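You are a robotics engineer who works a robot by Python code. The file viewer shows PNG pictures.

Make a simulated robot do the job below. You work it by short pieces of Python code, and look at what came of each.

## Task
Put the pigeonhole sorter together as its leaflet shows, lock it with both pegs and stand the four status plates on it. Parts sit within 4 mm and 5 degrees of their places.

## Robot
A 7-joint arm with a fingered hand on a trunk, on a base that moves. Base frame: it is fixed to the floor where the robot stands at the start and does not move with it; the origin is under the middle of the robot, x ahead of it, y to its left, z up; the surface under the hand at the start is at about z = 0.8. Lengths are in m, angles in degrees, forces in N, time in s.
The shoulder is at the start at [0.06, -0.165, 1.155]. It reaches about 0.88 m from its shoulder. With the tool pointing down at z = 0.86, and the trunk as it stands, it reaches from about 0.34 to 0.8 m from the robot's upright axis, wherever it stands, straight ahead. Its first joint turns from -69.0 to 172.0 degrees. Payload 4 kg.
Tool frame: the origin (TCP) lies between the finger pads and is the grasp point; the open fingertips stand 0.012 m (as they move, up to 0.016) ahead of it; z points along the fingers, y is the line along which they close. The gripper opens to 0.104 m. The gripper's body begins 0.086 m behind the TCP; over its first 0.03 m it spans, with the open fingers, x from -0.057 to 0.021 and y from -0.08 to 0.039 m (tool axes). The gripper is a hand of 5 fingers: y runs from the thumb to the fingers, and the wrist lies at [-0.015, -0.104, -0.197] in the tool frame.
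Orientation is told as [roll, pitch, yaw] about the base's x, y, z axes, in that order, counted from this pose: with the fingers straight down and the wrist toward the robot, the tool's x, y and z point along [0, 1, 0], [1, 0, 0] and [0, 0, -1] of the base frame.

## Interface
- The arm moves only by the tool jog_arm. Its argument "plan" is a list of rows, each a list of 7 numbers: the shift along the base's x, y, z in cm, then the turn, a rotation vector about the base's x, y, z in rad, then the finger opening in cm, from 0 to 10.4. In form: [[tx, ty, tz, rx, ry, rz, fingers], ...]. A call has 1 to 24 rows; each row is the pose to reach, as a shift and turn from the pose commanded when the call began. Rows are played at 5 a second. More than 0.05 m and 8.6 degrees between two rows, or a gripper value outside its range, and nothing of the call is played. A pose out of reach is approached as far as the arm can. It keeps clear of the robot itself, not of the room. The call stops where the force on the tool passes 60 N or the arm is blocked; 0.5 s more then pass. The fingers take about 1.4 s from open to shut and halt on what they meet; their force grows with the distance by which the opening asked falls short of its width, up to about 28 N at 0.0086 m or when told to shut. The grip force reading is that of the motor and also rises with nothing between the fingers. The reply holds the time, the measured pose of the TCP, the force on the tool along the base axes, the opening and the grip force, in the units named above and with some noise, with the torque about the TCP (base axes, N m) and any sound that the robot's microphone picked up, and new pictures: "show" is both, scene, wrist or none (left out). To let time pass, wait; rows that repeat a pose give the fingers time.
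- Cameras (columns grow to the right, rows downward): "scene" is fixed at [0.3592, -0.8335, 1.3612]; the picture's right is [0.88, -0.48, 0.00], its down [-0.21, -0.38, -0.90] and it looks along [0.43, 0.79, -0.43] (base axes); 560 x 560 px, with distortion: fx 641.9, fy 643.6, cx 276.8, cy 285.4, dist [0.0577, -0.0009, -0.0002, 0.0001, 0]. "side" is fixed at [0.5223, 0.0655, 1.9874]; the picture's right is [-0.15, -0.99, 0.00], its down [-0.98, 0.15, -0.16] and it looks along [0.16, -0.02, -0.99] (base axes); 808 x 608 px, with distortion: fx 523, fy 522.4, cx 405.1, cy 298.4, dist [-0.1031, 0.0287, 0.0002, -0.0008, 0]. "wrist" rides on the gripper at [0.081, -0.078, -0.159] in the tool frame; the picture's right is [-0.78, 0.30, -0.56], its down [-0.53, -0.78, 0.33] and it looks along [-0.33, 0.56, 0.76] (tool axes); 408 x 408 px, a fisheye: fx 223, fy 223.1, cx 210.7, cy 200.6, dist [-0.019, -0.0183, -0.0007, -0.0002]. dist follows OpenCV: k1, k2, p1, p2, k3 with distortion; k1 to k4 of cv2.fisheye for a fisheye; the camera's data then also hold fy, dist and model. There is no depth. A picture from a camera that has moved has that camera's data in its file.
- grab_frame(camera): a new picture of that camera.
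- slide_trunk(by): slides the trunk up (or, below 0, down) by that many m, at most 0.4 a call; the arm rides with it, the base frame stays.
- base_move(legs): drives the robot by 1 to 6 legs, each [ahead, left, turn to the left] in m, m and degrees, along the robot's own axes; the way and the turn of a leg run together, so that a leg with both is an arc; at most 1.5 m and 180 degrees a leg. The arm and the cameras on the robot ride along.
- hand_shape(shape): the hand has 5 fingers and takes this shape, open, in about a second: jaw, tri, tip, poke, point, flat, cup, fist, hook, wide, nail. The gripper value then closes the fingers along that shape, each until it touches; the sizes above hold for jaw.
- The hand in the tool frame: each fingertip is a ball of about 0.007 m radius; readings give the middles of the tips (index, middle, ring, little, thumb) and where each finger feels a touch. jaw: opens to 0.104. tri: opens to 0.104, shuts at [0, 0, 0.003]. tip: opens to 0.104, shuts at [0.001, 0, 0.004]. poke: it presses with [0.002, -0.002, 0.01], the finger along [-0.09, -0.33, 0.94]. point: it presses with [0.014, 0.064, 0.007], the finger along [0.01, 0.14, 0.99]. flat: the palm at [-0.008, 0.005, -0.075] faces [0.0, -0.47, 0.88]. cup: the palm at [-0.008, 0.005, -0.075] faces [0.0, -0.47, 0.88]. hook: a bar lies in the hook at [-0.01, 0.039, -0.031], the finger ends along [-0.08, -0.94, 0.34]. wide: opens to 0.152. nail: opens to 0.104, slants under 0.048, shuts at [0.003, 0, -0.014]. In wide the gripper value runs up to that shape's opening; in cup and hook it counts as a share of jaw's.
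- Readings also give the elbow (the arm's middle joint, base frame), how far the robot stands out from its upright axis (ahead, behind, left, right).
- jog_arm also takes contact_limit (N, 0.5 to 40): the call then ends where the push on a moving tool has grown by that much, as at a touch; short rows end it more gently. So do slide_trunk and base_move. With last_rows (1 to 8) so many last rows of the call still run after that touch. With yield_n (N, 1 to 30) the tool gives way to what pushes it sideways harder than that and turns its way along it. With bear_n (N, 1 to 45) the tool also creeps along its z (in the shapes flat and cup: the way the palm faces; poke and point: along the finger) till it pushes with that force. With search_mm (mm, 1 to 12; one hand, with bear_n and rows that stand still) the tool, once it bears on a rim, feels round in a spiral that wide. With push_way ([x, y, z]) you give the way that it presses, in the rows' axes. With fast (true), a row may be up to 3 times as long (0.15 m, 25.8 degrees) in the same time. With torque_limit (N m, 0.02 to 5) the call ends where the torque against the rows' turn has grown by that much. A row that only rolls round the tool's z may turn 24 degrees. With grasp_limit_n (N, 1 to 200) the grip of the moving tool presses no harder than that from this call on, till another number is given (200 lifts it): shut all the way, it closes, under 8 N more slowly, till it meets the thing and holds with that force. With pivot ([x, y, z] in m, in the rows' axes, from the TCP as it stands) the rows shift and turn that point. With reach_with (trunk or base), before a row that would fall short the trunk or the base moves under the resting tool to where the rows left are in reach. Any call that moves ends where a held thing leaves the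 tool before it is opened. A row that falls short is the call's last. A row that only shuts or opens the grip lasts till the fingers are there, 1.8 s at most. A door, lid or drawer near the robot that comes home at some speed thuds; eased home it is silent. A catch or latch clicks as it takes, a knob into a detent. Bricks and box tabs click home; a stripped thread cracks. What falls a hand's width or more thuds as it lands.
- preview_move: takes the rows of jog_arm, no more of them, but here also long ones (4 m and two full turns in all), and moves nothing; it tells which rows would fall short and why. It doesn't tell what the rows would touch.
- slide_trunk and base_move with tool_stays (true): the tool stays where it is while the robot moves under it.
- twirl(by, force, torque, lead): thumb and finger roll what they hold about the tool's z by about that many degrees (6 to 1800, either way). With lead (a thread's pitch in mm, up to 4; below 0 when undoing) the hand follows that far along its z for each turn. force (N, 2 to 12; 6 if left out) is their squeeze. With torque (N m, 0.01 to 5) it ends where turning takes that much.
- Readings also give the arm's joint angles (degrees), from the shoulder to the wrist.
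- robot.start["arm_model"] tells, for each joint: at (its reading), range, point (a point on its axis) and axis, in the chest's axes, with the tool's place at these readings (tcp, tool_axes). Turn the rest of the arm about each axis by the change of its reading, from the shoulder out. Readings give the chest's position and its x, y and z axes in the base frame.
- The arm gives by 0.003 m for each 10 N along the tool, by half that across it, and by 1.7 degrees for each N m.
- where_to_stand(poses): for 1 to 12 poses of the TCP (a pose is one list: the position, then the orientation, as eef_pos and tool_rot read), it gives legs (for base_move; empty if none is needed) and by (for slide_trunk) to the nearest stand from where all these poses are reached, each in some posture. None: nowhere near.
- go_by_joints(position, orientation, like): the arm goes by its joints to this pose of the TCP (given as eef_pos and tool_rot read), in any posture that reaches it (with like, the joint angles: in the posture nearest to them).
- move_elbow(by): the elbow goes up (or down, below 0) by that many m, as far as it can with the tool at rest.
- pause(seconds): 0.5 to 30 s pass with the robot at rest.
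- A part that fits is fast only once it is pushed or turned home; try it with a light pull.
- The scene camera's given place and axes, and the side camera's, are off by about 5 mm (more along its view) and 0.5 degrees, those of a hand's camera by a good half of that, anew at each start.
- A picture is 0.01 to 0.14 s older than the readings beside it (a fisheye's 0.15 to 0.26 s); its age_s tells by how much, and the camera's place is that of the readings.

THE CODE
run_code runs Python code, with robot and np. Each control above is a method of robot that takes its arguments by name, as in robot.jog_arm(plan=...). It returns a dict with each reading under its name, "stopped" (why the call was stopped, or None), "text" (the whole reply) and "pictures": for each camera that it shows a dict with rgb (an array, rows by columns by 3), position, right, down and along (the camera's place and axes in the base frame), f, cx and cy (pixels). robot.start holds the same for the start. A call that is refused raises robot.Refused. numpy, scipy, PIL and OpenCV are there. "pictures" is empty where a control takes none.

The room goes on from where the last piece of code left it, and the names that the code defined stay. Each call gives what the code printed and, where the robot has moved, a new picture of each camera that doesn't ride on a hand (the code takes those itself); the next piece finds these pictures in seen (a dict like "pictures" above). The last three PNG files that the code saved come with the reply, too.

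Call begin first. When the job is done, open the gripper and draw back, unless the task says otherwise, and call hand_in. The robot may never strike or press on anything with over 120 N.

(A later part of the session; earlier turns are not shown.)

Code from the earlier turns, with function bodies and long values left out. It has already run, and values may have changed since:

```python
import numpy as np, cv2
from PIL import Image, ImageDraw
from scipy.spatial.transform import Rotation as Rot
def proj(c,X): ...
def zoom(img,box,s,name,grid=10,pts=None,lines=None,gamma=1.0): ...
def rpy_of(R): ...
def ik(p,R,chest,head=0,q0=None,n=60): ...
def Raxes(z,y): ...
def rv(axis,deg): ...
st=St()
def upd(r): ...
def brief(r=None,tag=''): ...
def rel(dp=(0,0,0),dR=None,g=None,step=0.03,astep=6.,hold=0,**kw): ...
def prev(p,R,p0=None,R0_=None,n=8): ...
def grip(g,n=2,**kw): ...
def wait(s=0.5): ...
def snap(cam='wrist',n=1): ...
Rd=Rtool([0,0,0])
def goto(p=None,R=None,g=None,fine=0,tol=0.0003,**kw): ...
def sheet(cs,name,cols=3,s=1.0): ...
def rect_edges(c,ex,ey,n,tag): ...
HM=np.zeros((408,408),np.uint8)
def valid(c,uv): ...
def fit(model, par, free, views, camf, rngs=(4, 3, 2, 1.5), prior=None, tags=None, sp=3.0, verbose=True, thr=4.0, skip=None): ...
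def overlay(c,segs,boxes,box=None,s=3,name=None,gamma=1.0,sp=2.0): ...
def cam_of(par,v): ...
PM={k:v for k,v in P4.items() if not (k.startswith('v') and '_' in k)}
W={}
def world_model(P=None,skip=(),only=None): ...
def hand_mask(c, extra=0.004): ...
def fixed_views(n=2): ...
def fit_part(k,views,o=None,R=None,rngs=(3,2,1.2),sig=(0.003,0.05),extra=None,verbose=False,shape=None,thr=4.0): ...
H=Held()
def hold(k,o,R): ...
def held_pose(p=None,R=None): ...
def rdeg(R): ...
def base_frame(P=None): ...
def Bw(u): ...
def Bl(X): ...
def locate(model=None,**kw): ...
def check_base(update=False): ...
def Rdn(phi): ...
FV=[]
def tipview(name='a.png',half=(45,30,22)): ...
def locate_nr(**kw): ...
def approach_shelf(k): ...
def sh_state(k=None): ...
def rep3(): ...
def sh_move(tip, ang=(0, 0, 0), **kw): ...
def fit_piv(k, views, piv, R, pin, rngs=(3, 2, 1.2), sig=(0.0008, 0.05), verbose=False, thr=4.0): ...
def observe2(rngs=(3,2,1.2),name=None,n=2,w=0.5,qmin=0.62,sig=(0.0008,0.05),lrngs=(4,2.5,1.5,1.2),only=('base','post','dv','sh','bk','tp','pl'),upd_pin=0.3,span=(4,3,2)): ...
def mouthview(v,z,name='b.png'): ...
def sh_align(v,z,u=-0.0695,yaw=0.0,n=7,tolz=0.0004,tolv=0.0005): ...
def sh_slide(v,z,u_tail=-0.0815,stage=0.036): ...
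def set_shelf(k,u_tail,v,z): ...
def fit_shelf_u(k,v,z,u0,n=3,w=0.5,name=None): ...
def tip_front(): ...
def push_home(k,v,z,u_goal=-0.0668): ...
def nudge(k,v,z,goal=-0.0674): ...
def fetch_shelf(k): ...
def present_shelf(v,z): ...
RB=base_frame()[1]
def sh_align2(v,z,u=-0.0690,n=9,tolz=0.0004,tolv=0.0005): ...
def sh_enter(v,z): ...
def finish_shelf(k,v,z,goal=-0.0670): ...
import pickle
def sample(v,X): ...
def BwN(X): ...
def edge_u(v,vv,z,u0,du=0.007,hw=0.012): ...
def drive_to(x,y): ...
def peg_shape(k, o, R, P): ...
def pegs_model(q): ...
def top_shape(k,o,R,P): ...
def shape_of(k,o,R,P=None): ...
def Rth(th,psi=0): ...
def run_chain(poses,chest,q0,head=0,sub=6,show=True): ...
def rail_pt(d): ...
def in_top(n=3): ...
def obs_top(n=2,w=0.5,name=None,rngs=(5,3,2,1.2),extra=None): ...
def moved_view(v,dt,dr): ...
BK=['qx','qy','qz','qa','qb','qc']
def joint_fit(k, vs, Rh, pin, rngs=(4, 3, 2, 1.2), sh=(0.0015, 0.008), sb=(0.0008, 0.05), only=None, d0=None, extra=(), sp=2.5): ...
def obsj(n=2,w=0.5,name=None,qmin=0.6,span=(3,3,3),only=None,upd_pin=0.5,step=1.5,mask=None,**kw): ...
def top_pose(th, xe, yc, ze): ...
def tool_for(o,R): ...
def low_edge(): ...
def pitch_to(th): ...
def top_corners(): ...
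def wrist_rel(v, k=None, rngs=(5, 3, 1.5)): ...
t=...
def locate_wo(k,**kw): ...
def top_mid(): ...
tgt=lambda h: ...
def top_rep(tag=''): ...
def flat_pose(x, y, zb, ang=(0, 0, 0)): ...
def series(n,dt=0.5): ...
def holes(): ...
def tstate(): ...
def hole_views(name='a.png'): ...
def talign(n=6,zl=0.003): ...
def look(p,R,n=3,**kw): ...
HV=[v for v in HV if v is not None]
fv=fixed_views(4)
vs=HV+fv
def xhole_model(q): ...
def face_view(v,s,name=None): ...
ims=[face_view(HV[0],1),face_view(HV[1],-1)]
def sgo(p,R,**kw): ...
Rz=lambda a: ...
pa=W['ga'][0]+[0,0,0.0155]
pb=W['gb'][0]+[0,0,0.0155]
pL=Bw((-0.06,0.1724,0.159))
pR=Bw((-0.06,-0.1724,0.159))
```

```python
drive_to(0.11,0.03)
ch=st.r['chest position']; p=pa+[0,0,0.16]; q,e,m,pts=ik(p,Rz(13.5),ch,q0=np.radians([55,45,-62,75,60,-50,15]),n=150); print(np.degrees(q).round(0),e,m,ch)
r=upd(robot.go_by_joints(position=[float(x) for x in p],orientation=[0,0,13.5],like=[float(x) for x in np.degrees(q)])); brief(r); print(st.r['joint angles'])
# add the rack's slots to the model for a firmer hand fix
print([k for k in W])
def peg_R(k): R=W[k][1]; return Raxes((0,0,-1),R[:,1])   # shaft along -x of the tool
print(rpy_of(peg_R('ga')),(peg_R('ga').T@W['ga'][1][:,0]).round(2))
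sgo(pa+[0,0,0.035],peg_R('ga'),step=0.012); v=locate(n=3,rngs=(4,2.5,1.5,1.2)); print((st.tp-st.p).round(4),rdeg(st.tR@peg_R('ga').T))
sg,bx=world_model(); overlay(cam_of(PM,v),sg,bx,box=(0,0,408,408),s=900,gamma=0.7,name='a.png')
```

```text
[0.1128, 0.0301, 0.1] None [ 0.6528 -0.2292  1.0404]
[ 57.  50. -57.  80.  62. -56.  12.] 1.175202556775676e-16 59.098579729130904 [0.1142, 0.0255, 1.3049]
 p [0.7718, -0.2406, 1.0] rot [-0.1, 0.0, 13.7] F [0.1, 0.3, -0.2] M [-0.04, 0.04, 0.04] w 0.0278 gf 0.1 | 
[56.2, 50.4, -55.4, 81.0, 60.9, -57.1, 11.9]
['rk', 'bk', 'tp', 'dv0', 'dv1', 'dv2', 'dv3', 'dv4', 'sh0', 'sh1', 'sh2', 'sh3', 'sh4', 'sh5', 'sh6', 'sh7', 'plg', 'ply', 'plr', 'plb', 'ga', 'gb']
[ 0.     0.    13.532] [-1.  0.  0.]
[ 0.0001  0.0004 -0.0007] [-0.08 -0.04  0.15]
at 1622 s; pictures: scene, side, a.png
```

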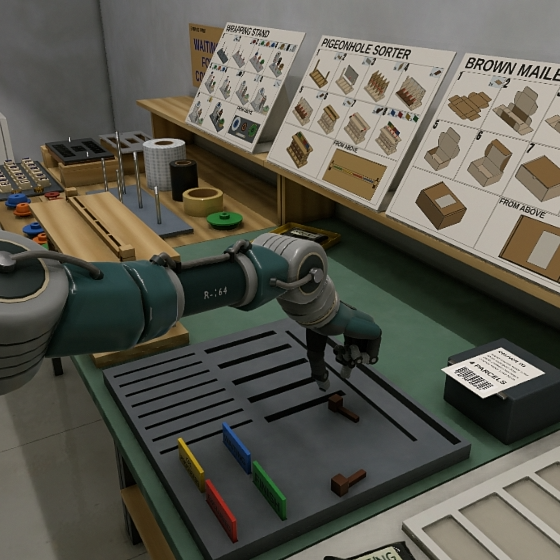

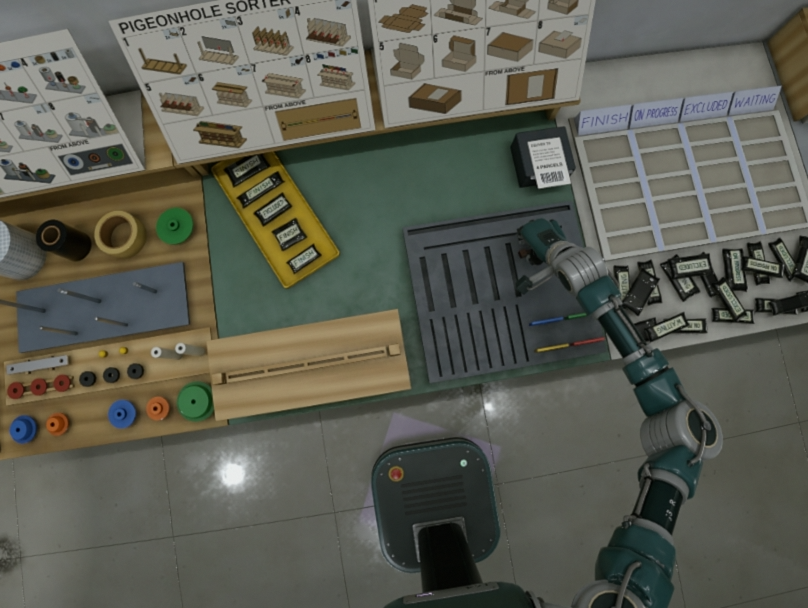

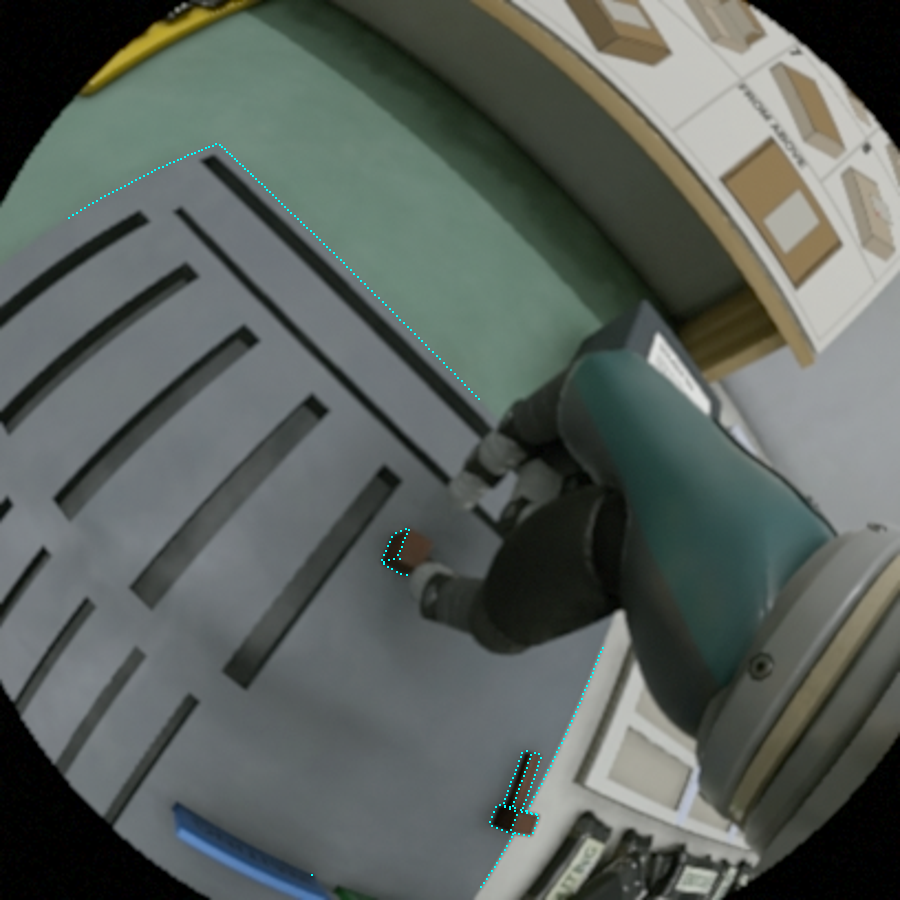

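```python
def pick_peg(k):
    Rg=peg_R(k); p=W[k][0]+[0,0,0.0158]+Rg[:,1]*0.0008
    e=p+[0,0,0.012]-st.tp; rel(e,step=0.004,hold=1); locate(n=2); e=p-st.tp; print('err',(e*1000).round(1))
    r=rel(e,step=0.0015,hold=1,contact_limit=2.5); v=locate(n=3); print('at',((st.tp-p)*1000).round(1),r['stopped'],st.r['mean force'],st.r.get('touch'))
    return v
v=pick_peg('ga'); fv=fixed_views(2); u=proj(cam_of(PM,fv[0]),st.p)[0].astype(int); sg,bx=world_model()
sheet([overlay(cam_of(PM,v),sg,bx,box=(150,180,270,300),s=800,gamma=0.6),zoom(fv[0],(u[0]-40,u[1]-40,u[0]+40,u[1]+40),10,None,grid=0,gamma=0.6)],'a.png',cols=2)
```

```text
err [ -0.9   0.6 -10.4]
at [ 0.7 -0.   0.3] None [-0.03, -0.26, 0.32] None
at 1626 s; pictures: scene, side, a.png
```

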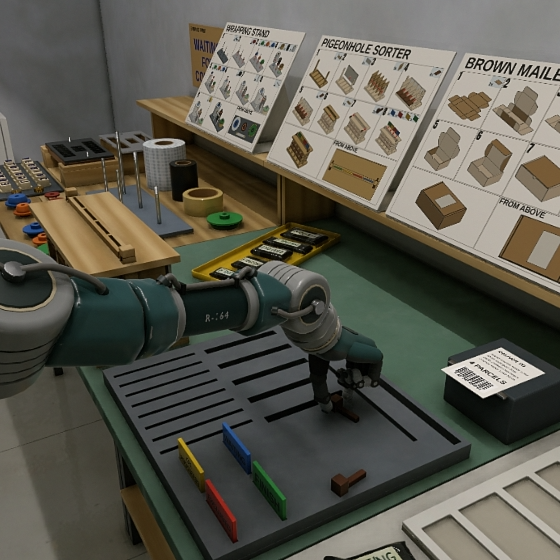

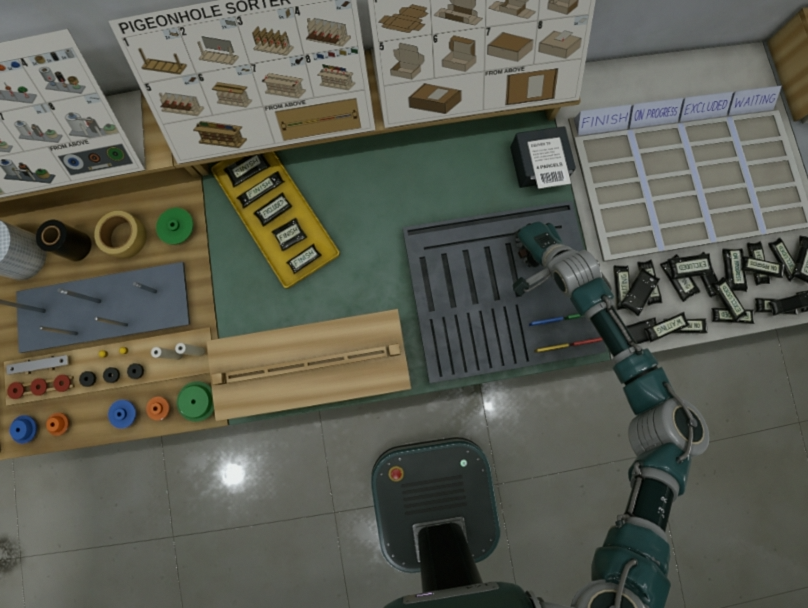

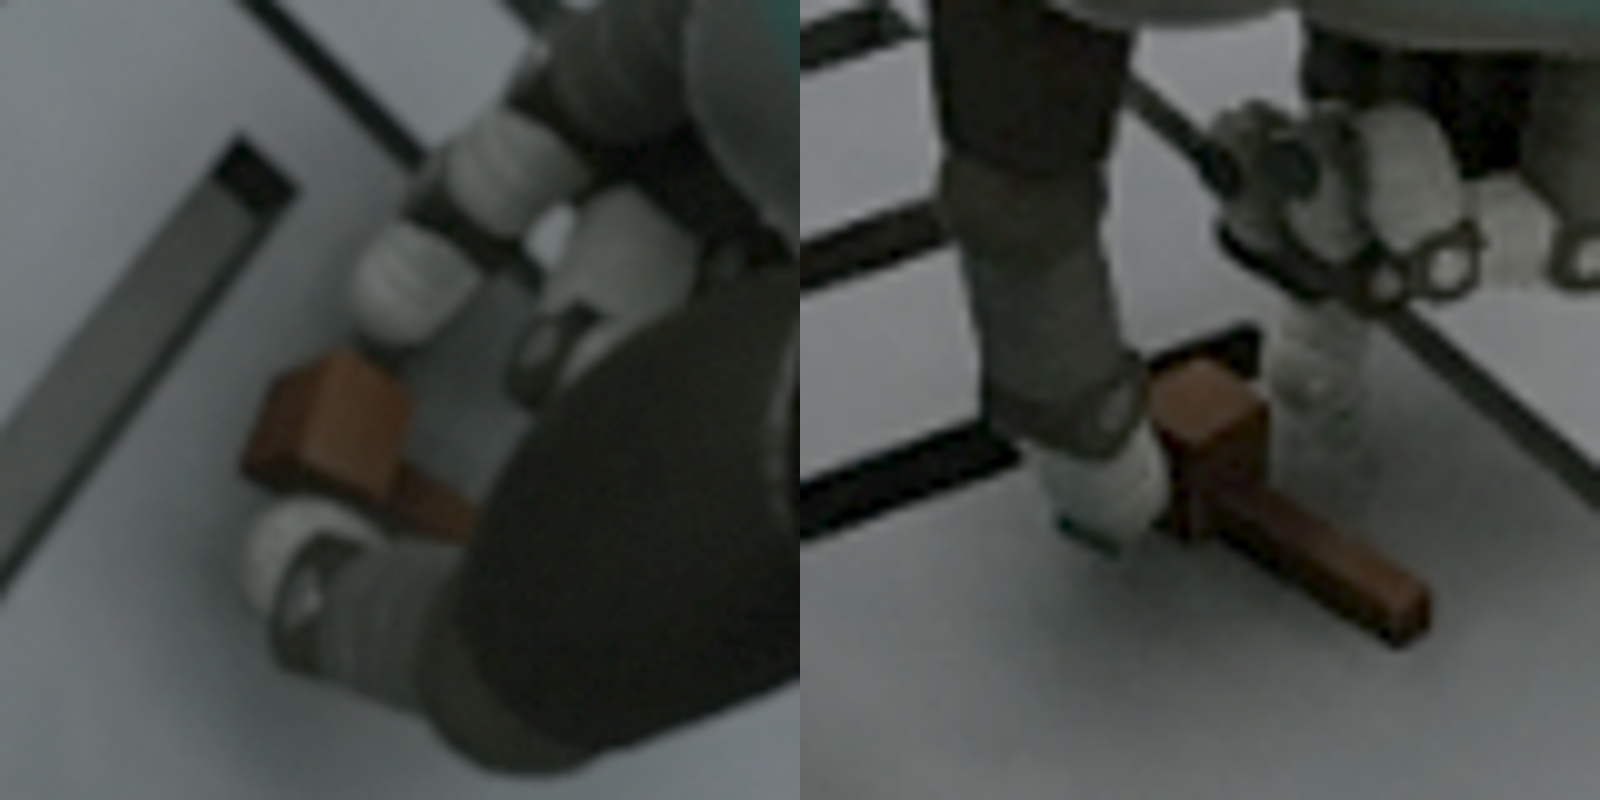

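```python
grip(0.0,n=3,grasp_limit_n=7); wait(0.5); brief(); print(st.r['fingertips']); locate(n=2)
hold('ga',*W['ga']); H.pin=W['ga'][1].T@(st.tp-W['ga'][0]); print(H.pin)
rel((0,0,0.008),step=0.002); rel((0,0,0.03),step=0.006); wait(0.5); brief(); W['ga']=held_pose()
v=snap('wrist',4); fv=fixed_views(3); u=proj(cam_of(PM,fv[0]),st.p)[0].astype(int)
sheet([zoom(v,(160,190,260,290),8,None,grid=10,gamma=0.6),zoom(fv[0],(u[0]-40,u[1]-40,u[0]+40,u[1]+40),10,None,grid=0,gamma=0.6)],'a.png',cols=2)
```

```text
p [0.7721, -0.24, 0.8405] rot [-0.1, 0.0, 13.7] F [-0.3, -0.3, -0.3] M [-0.02, -0.01, -0.01] w 0.014 gf 6.6 | mean force: [0.2, -0.19, 0.22] ; touch: [[0.0002, 0.0083, 0.0041], -, -, -, [0.001, -0.0083, 0.0026]]
[[0.0013, 0.0133, 0.004], [-0.0082, -0.003, -0.0593], [-0.0249, -0.0052, -0.066], [-0.0375, -0.0059, -0.0705], [-0.0004, -0.0141, 0.0039]]
[0.0003 0.0014 0.0161]
 p [0.7711, -0.2409, 0.8796] rot [-0.1, 0.0, 13.7] F [-0.1, 0.9, 0.2] M [-0.01, -0.01, -0.01] w 0.0127 gf 7.0 | mean force: [0.08, -0.2, -0.15] ; touch: [[0.0007, 0.0079, 0.0037], -, -, -, [0.0004, -0.0082, 0.0021]]
at 1632 s; pictures: scene, side, a.png
```

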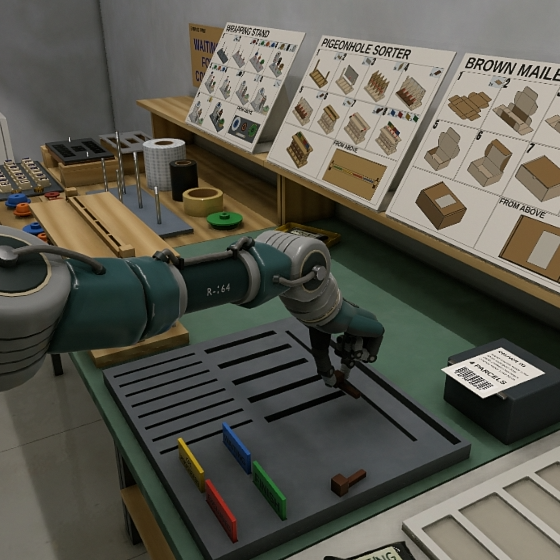

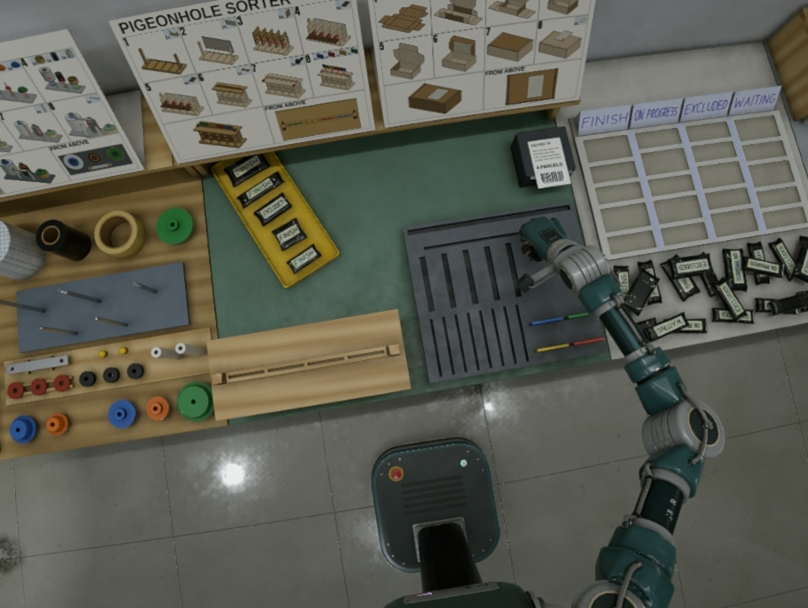

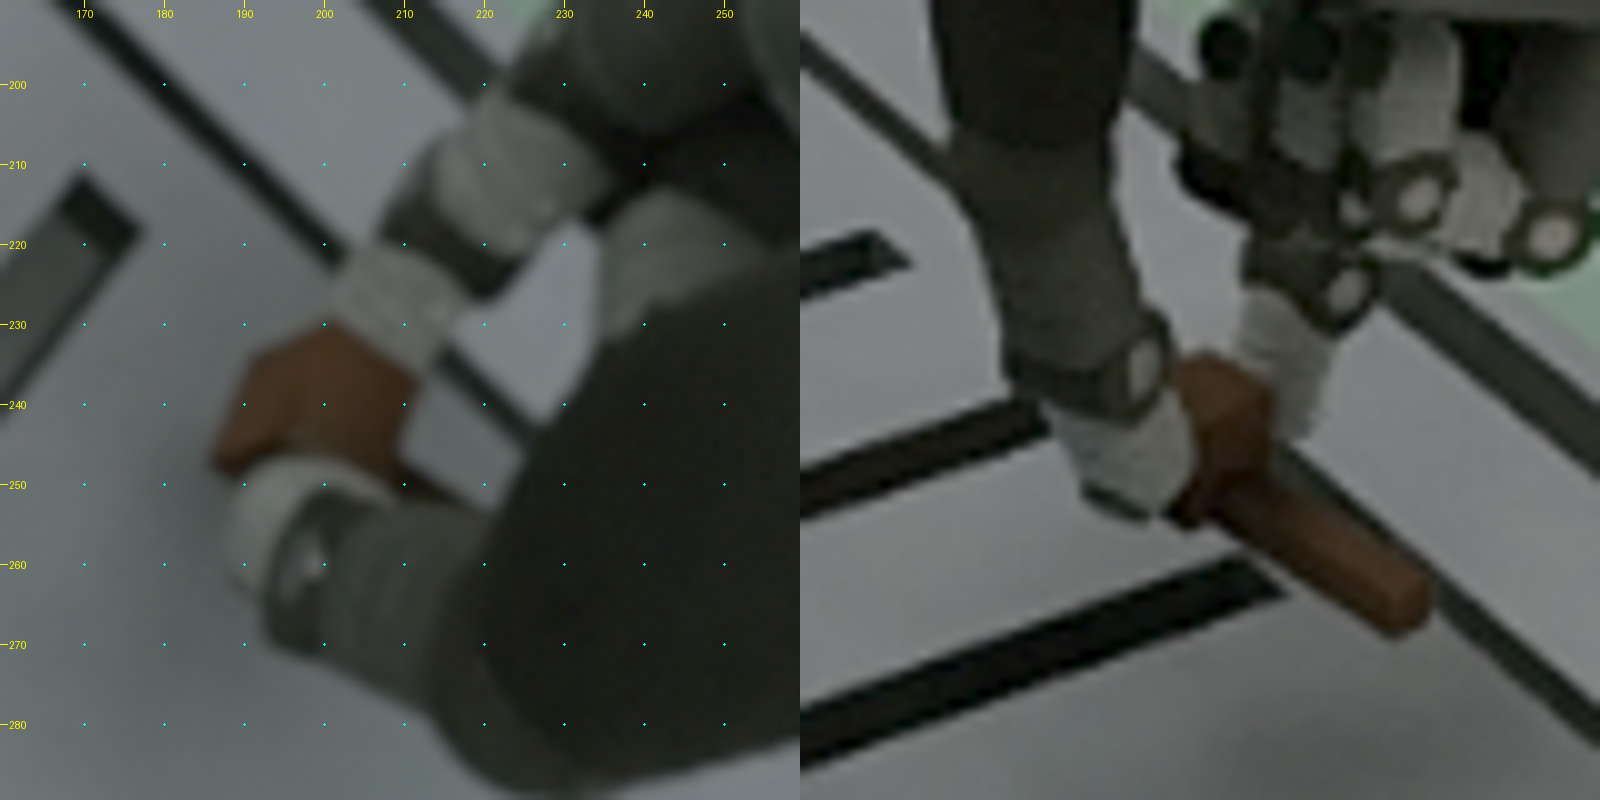

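```python
HMp=HM.copy(); cv2.fillPoly(HMp,[np.array([(170,250),(186,228),(200,226),(215,235),(222,244),(220,250),(211,250),(205,244),(194,243),(187,248),(185,252)],np.int32)],0)
def peg_views(n=3):
    wait(0.5); v=locate_wo(H.k,n=n,w=0,rngs=(4,2.5,1.5,1.2)); v['mask']=HMp
    out=[v]
    for cam in ('scene','side'):
        c=snap(cam,n); c['mask']=hand_mask(c,extra=0.001); out.append(c)
    return dict(tp=st.tp.copy(),tR=st.tR.copy(),vs=out)
def fit_inhand(sets,rngs=(3,2,1.2),extra=(),sig=(0.001,0.06)):
    # rigid pose in the hand over several hand poses: move each camera into the tool frame
    k=H.k; vs=[]
    for S in sets:
        for v in S['vs']:
            c=dict(cam_of(PM,v)); c['position']=S['tR'].T@(np.array(c['position'])-S['tp'])
            for a in ('right','down','along'): c[a]=S['tR'].T@np.array(c[a])
            vs.append(c)
    def pose(q):
        R=Rot.from_rotvec([q[a] for a in BK[3:]]).as_matrix()@H.R; return -R@(H.pin+np.array([q[a] for a in BK[:3]])),R
    Q,sd,_=fit(lambda q:shape_of(k,*pose(q),q),{**PM,**{a:0. for a in BK}},BK+list(extra),vs,lambda q,v:v,rngs=rngs,prior={**{a:(0.,sig[i//3]) for i,a in enumerate(BK)},**{a:0.001 for a in extra}},sp=1.2,verbose=False,thr=2.5)
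    t,R=pose(Q); st.Q=Q; st.sd=sd; st.ivs=vs; return t,R
def show_inhand(t,R,name,idx=None):
    S,B=shape_of(H.k,t,R,st.Q); ims=[]
    for c in st.ivs:
        if c['cam']=='side': continue
        u=proj(c,t+R@np.array([0.015,0,0.008]))[0].astype(int); hw=28
        if min(u)<hw: continue
        ims.append(overlay(c,S,B,box=(u[0]-hw,u[1]-hw,u[0]+hw,u[1]+hw),s=450,gamma=0.6,sp=1.5))
    sheet(ims,name,cols=4)
def peg_tip_tool(t,R): return t+R@np.array([PM['ghx']/2+PM['gsl'],0,PM['gsh']/2])
SETS=[]
sgo((0.72,-0.2,0.93),Rz(13.5)); SETS.append(peg_views())
sgo((0.66,-0.14,0.97),Rz(55)); SETS.append(peg_views())
sgo((0.60,-0.06,1.01),Rz(91.2)); SETS.append(peg_views()); print(st.r['joint angles'])
t,R=fit_inhand(SETS); print((t*1000).round(1),rdeg(R@H.R.T),(peg_tip_tool(t,R)*1000).round(1),{k:round(v,4) for k,v in st.sd.items()}); show_inhand(t,R,'a.png')
```

```text
[55.3, 47.6, -59.3, 100.0, 95.4, -71.9, -49.0]
[ 1.3 -0.3 15.3] [0.48 0.43 2.4 ] [-39.9  -2.1  11.9] {'qx': np.float64(0.0002), 'qy': np.float64(0.0004), 'qz': np.float64(0.0004), 'qa': np.float64(0.0391), 'qb': np.float64(0.0211), 'qc': np.float64(0.0243)}
at 1639 s; pictures: scene, side, a.png
```

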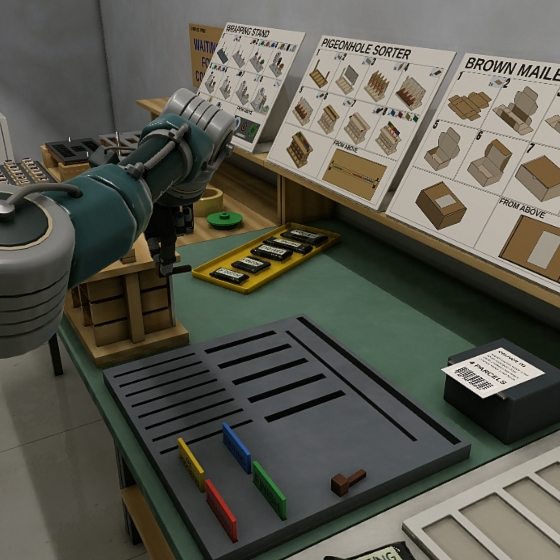

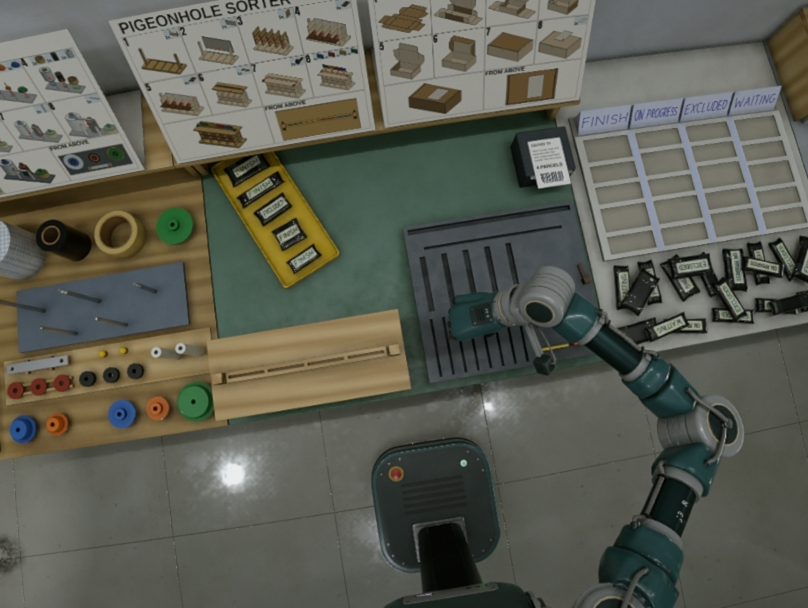

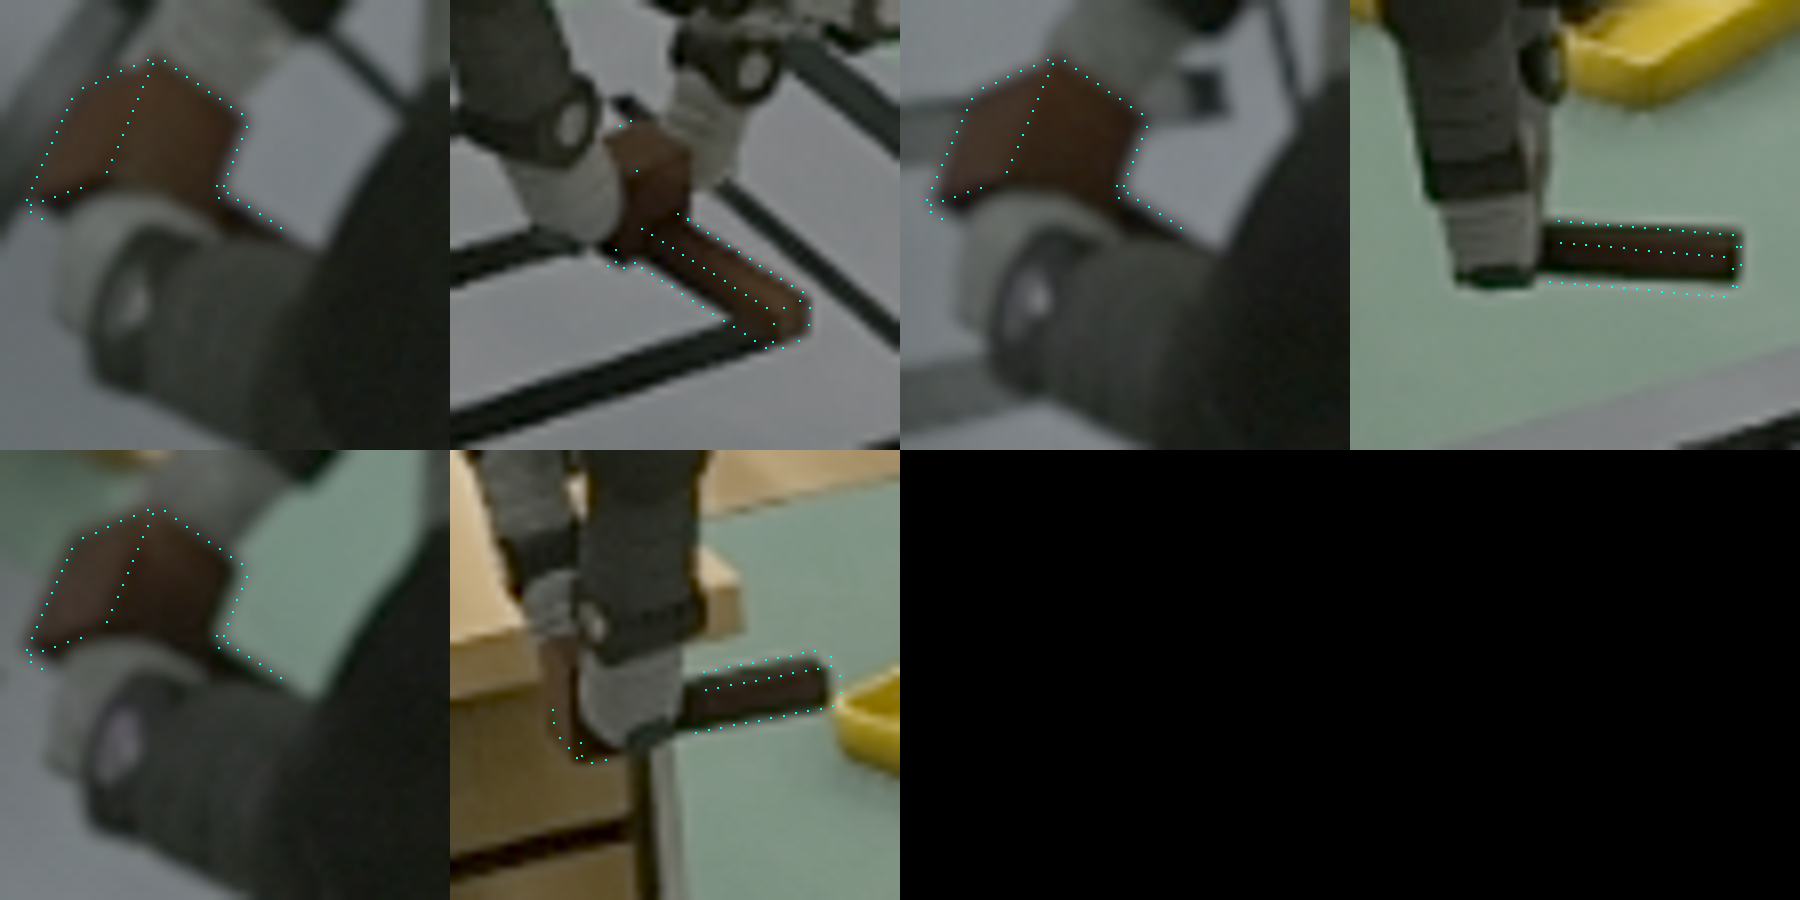

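```python
H.t,H.R=t,R; H.pin=-R.T@t
sgo((0.62,-0.20,0.97),Rz(40)); SETS.append(peg_views(4))
sgo((0.66,-0.26,0.93),Rz(-25)); SETS.append(peg_views(4)); print(st.r['joint angles'])
sgo((0.66,-0.26,0.93),Rz(-5)); SETS.append(peg_views(4))
def fit_inhand(sets,rngs=(3,2,1.2),extra=(),sig=(0.001,0.06),vsig=0.0006):
    k=H.k; vs=[]; ks=[]
    for i,S in enumerate(sets):
        for v in S['vs']:
            c=dict(cam_of(PM,v)); c['position']=S['tR'].T@(np.array(c['position'])-S['tp'])
            for a in ('right','down','along'): c[a]=S['tR'].T@np.array(c[a])
            if c['cam']=='side': continue
            if c['cam']=='scene': c['sid']=i; ks+=[f's{i}a',f's{i}b']
            vs.append(c)
    def camf(q,c):
        if 'sid' not in c: return c
        c=dict(c); i=c['sid']; c['position']=c['position']+c['right']*q[f's{i}a']+c['down']*q[f's{i}b']; return c
    def pose(q):
        R=Rot.from_rotvec([q[a] for a in BK[3:]]).as_matrix()@H.R; return -R@(H.pin+np.array([q[a] for a in BK[:3]])),R
    Q,sd,_=fit(lambda q:shape_of(k,*pose(q),q),{**PM,**{a:0. for a in BK+ks}},BK+ks+list(extra),vs,camf,rngs=rngs,prior={**{a:(0.,sig[i//3]) for i,a in enumerate(BK)},**{a:0.001 for a in extra},**{a:(0.,vsig) for a in ks}},sp=1.2,verbose=False,thr=2.5)
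    t,R=pose(Q); st.Q=Q; st.sd=sd; st.ivs=[camf(Q,c) for c in vs]; return t,R
ex=['gsw','gsh','gsl','ghx','ghy','ghz']
t,R=fit_inhand(SETS,extra=ex); Rn=Raxes((0,0,-1),(0,1,0))
print((t*1000).round(1),rdeg(R@Rn.T),(peg_tip_tool(t,R)*1000).round(1),{k:(round(st.Q[k]*1000,2),round(v*1000,2)) for k,v in st.sd.items()}); show_inhand(t,R,'a.png')
```

```text
[36.3, 57.6, -51.9, 105.4, 27.6, -73.0, 71.1]
[ 1.4 -0.4 15.1] [1.49 0.18 2.06] [-39.8  -1.8  11.5] {'qx': (np.float64(0.18), np.float64(0.2)), 'qy': (np.float64(-0.13), np.float64(0.37)), 'qz': (np.float64(-0.22), np.float64(0.45)), 'qa': (np.float64(17.43), np.float64(37.54)), 'qb': (np.float64(-5.53), np.float64(17.46)), 'qc': (np.float64(-8.55), np.float64(17.65)), 's0a': (np.float64(-0.11), np.float64(0.47)), 's0b': (np.float64(0.04), np.float64(0.39)), 's1a': (np.float64(-0.07), np.float64(0.56)), 's1b': (np.float64(0.49), np.float64(0.34)), 's2a': (np.float64(-0.06), np.float64(0.57)), 's2b': (np.float64(-0.43), np.float64(0.38)), 's3a': (np.float64(0.07), np.float64(0.53)), 's3b': (np.float64(-0.01), np.float64(0.34)), 's4a': (np.float64(0.24), np.float64(0.4)), 's4b': (np.float64(0.07), np.float64(0.42)), 's5a': (np.float64(0.02), np.float64(0.53)), 's5b': (np.float64(-0.15), np.float64(0.5)), 'gsw': (np.float64(7.49), np.float64(0.56)), 'gsh': (np.float64(7.05), np.float64(0.4)), 'gsl': (np.float64(34.69), np.float64(0.66)), 'ghx': (np.float64(13.4), np.float64(0.31)), 'ghy': (np.float64(15.79), np.float64(0.56)), 'ghz': (np.float64(17.28), np.float64(0.49))}
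at 1648 s; pictures: scene, side, a.png
```

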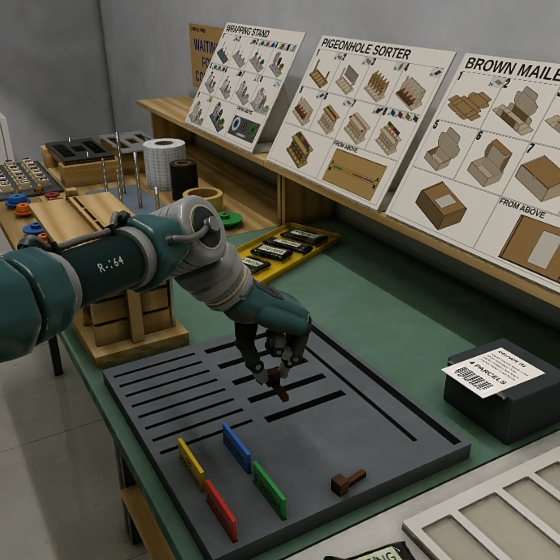

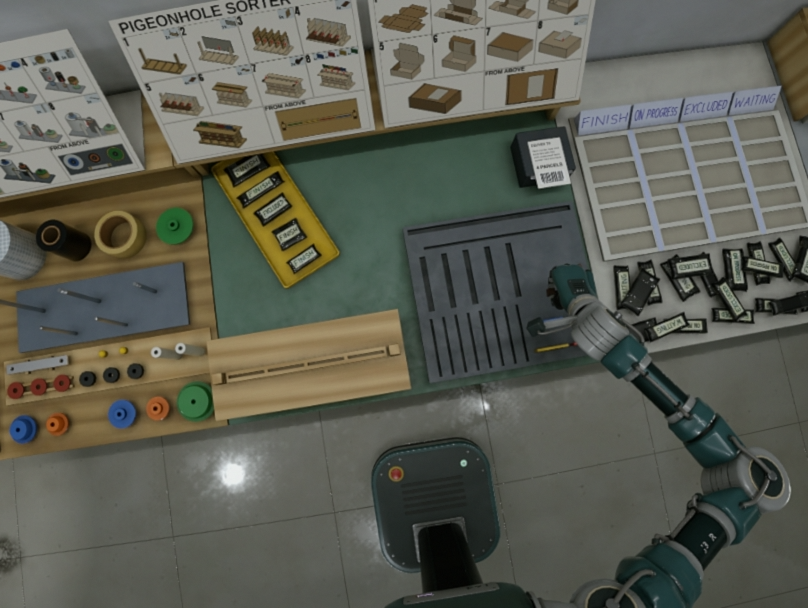

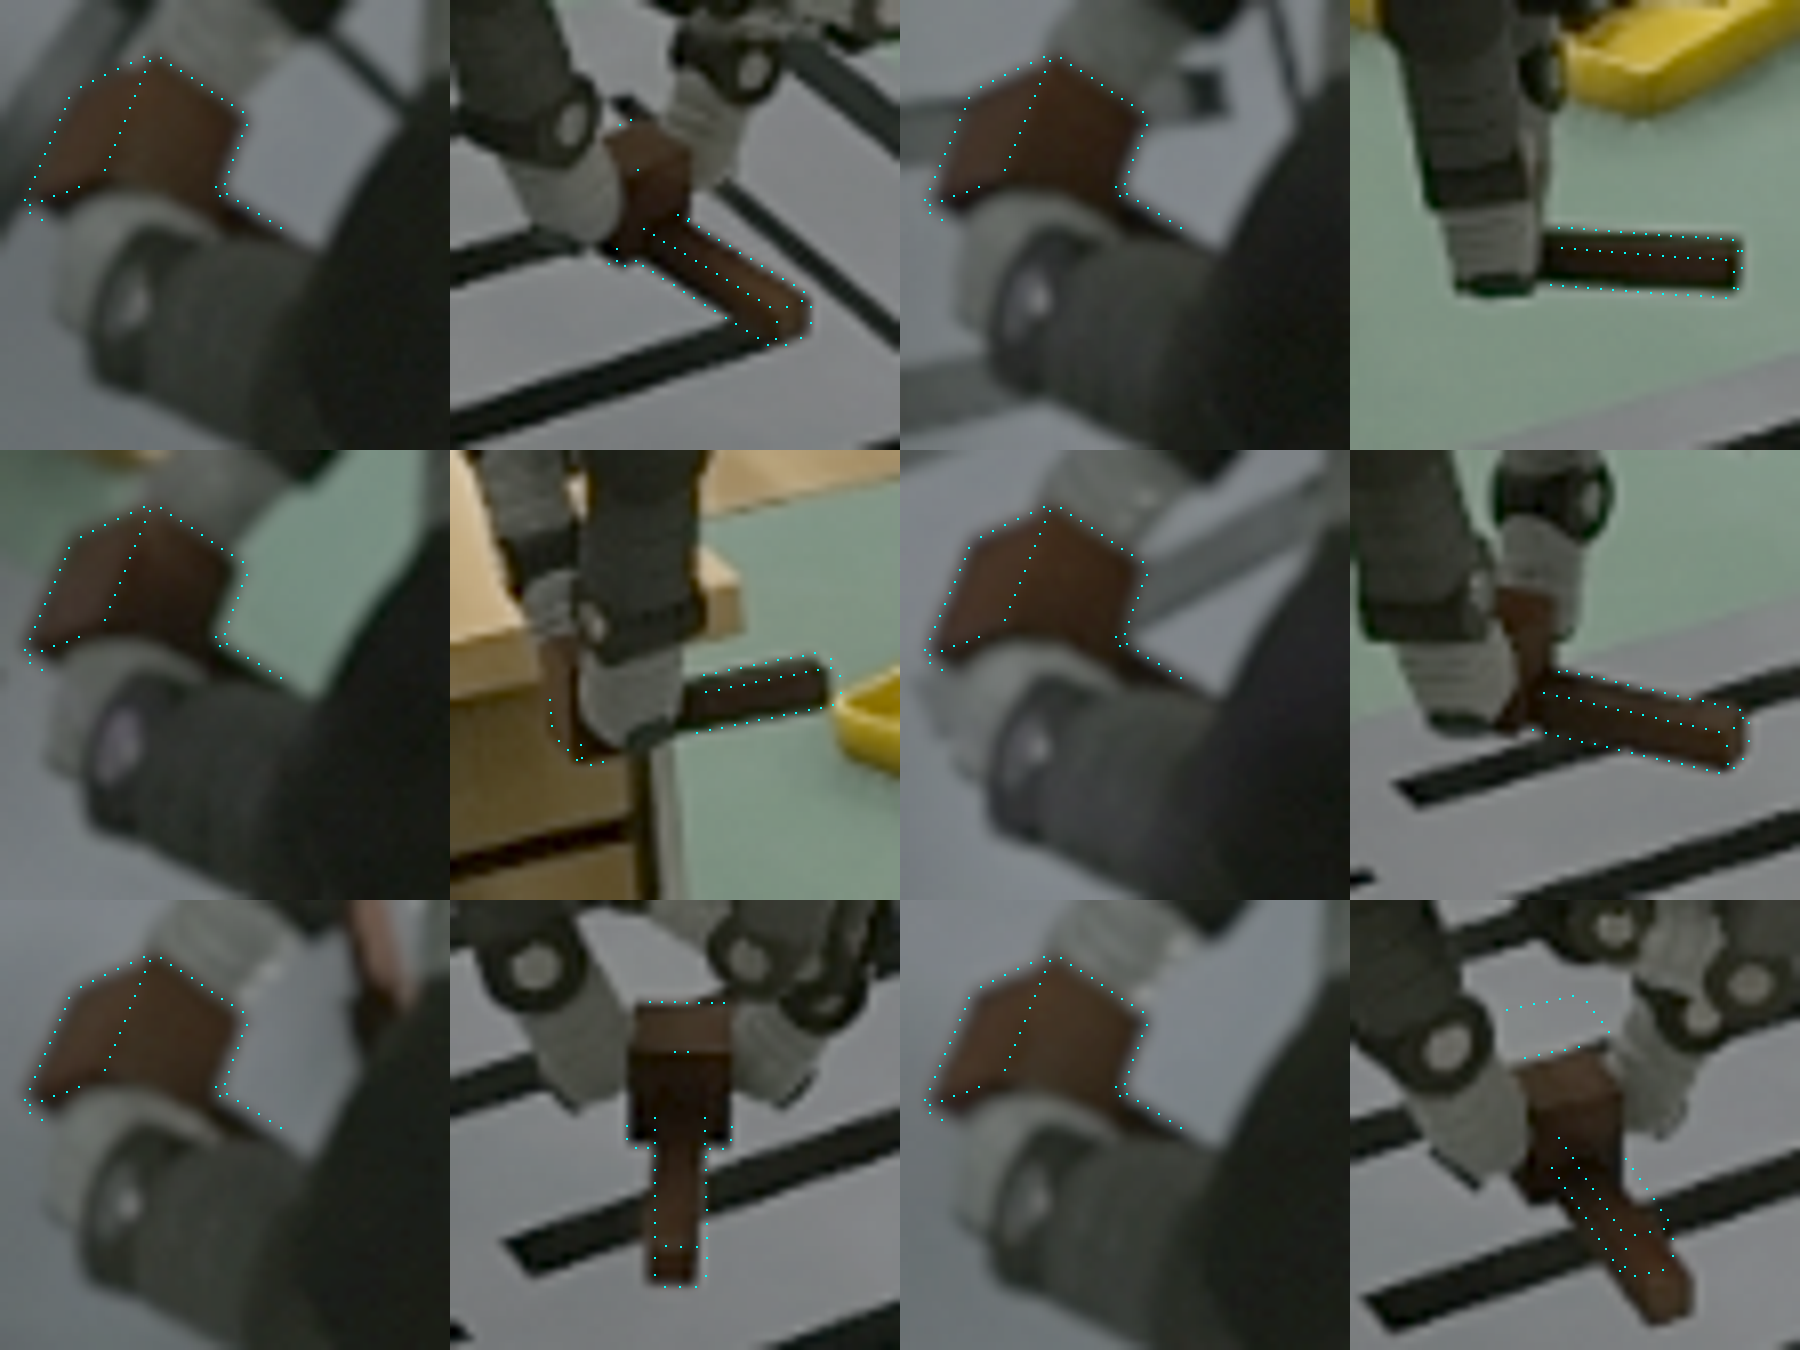

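```python
H.t,H.R=t,R; H.pin=-R.T@t
for k in ex: PM[k]=st.Q[k]
def endon(S):
    c=dict(cam_of(PM,S['vs'][1])); out=[]
    for pt,hw in [((0,0,0.0175),0.0079),((0.0067,0,0.003),0.0079),((0.02,0,0.007),0.00375),((0.03,0,0.007),0.00375),((0.0413,0,0.0035),0.00375)]:
        ys=np.arange(-0.014,0.014,0.0001); X=np.array([[S['tp']+S['tR']@(H.t+H.R@np.array([pt[0]+dx,y,pt[2]])) for y in ys] for dx in (-0.001,0,0.001)])
        s=sample(S['vs'][1],X).mean(0); f=s[:,0]-s[:,2]*1.0; g=np.linalg.norm(np.gradient(s,axis=0),axis=1)
        L=ys[np.argmax(g*(np.abs(ys+hw)<0.0028))]; Rr=ys[np.argmax(g*(np.abs(ys-hw)<0.0028))]; out.append((pt[0]*1000,(L+Rr)*500,(Rr-L)*1000))
    return np.array(out).round(2)
print(endon(SETS[4]))
S4=dict(SETS[4]); v=dict(S4['vs'][1]); v.pop('mask'); v['wt']=2.0; S4['vs']=[S4['vs'][0],v]
t,R=fit_inhand(SETS[:4]+[S4],rngs=(2,1.5,1.2,1),vsig=0.001); print((t*1000).round(1),rdeg(R@Rn.T),(peg_tip_tool(t,R)*1000).round(1))
H.t,H.R=t,R; H.pin=-R.T@t; print(endon(SETS[4]))
```

```text
[[ 0.    0.15 14.5 ]
 [ 6.7  -0.25 15.7 ]
 [20.   -0.5   8.2 ]
 [30.   -1.15  9.7 ]
 [41.3  -1.65  7.9 ]]
[ 1.5 -0.2 15.2] [ 1.   -0.18  3.12] [-39.8  -2.4  11.5]
[[ 0.    0.1  14.6 ]
 [ 6.7  -0.35 15.7 ]
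 [20.   -0.3   8.2 ]
 [30.   -0.75  9.7 ]
 [41.3  -1.05  7.9 ]]
at 1648 s; pictures: none, as the robot has not moved
```

```python
def yaw_fix(S):
    e=endon(S); sl=(e[-1,1]-e[:2,1].mean())/(e[-1,0]-e[:2,0].mean()); print(e.tolist(),'yaw corr',round(np.degrees(sl),2)); return sl
def turn_in_hand(sl):
    H.R=H.R@rv((0,0,1),np.degrees(sl)); H.t=-H.R@H.pin
turn_in_hand(yaw_fix(SETS[4])); print(rdeg(H.R@Rn.T),(peg_tip_tool(H.t,H.R)*1000).round(1)); yaw_fix(SETS[4])
p=np.array([0.56,-0.33,1.04]); d=np.array([0.3592,-0.8335])-p[:2]; yw=np.degrees(np.arctan2(d[1],d[0]))+90+4
sgo(p,Rz(yw)); wait(0.5); 
S=dict(tp=st.p.copy(),tR=st.R.copy(),vs=[snap('wrist',3),snap('scene',6)]); S['vs'][0]['mask']=HMp
t,R=fit_inhand([S],rngs=(3,2,1.2,1),vsig=0.002,sig=(0.0003,0.03)); print((t*1000).round(1),rdeg(R@Rn.T),(peg_tip_tool(t,R)*1000).round(1),st.Q['s0a'],st.Q['s0b']); yaw_fix(S); show_inhand(t,R,'a.png')
```

```text
[[0.0, 0.1, 14.6], [6.7, -0.35, 15.7], [20.0, -0.3, 8.2], [30.0, -0.75, 9.7], [41.3, -1.05, 7.9]] yaw corr -1.4
[ 1.   -0.19  4.52] [-39.7  -3.3  11.5]
[[0.0, 0.05, 14.5], [6.7, -0.25, 15.7], [20.0, 0.15, 8.1], [30.0, -0.85, 11.3], [41.3, -0.05, 7.9]] yaw corr 0.08
[ 1.5 -0.2 15.2] [ 0.88 -0.09  3.62] [-39.8  -2.7  11.6] -0.00017509609357110761 -0.0006456640493361126
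[[0.0, 0.1, 14.8], [6.7, -0.0, 15.8], [20.0, 0.45, 8.3], [30.0, 0.9, 8.2], [41.3, 1.6, 8.2]] yaw corr 2.34
at 1651 s; pictures: scene, side, a.png
```

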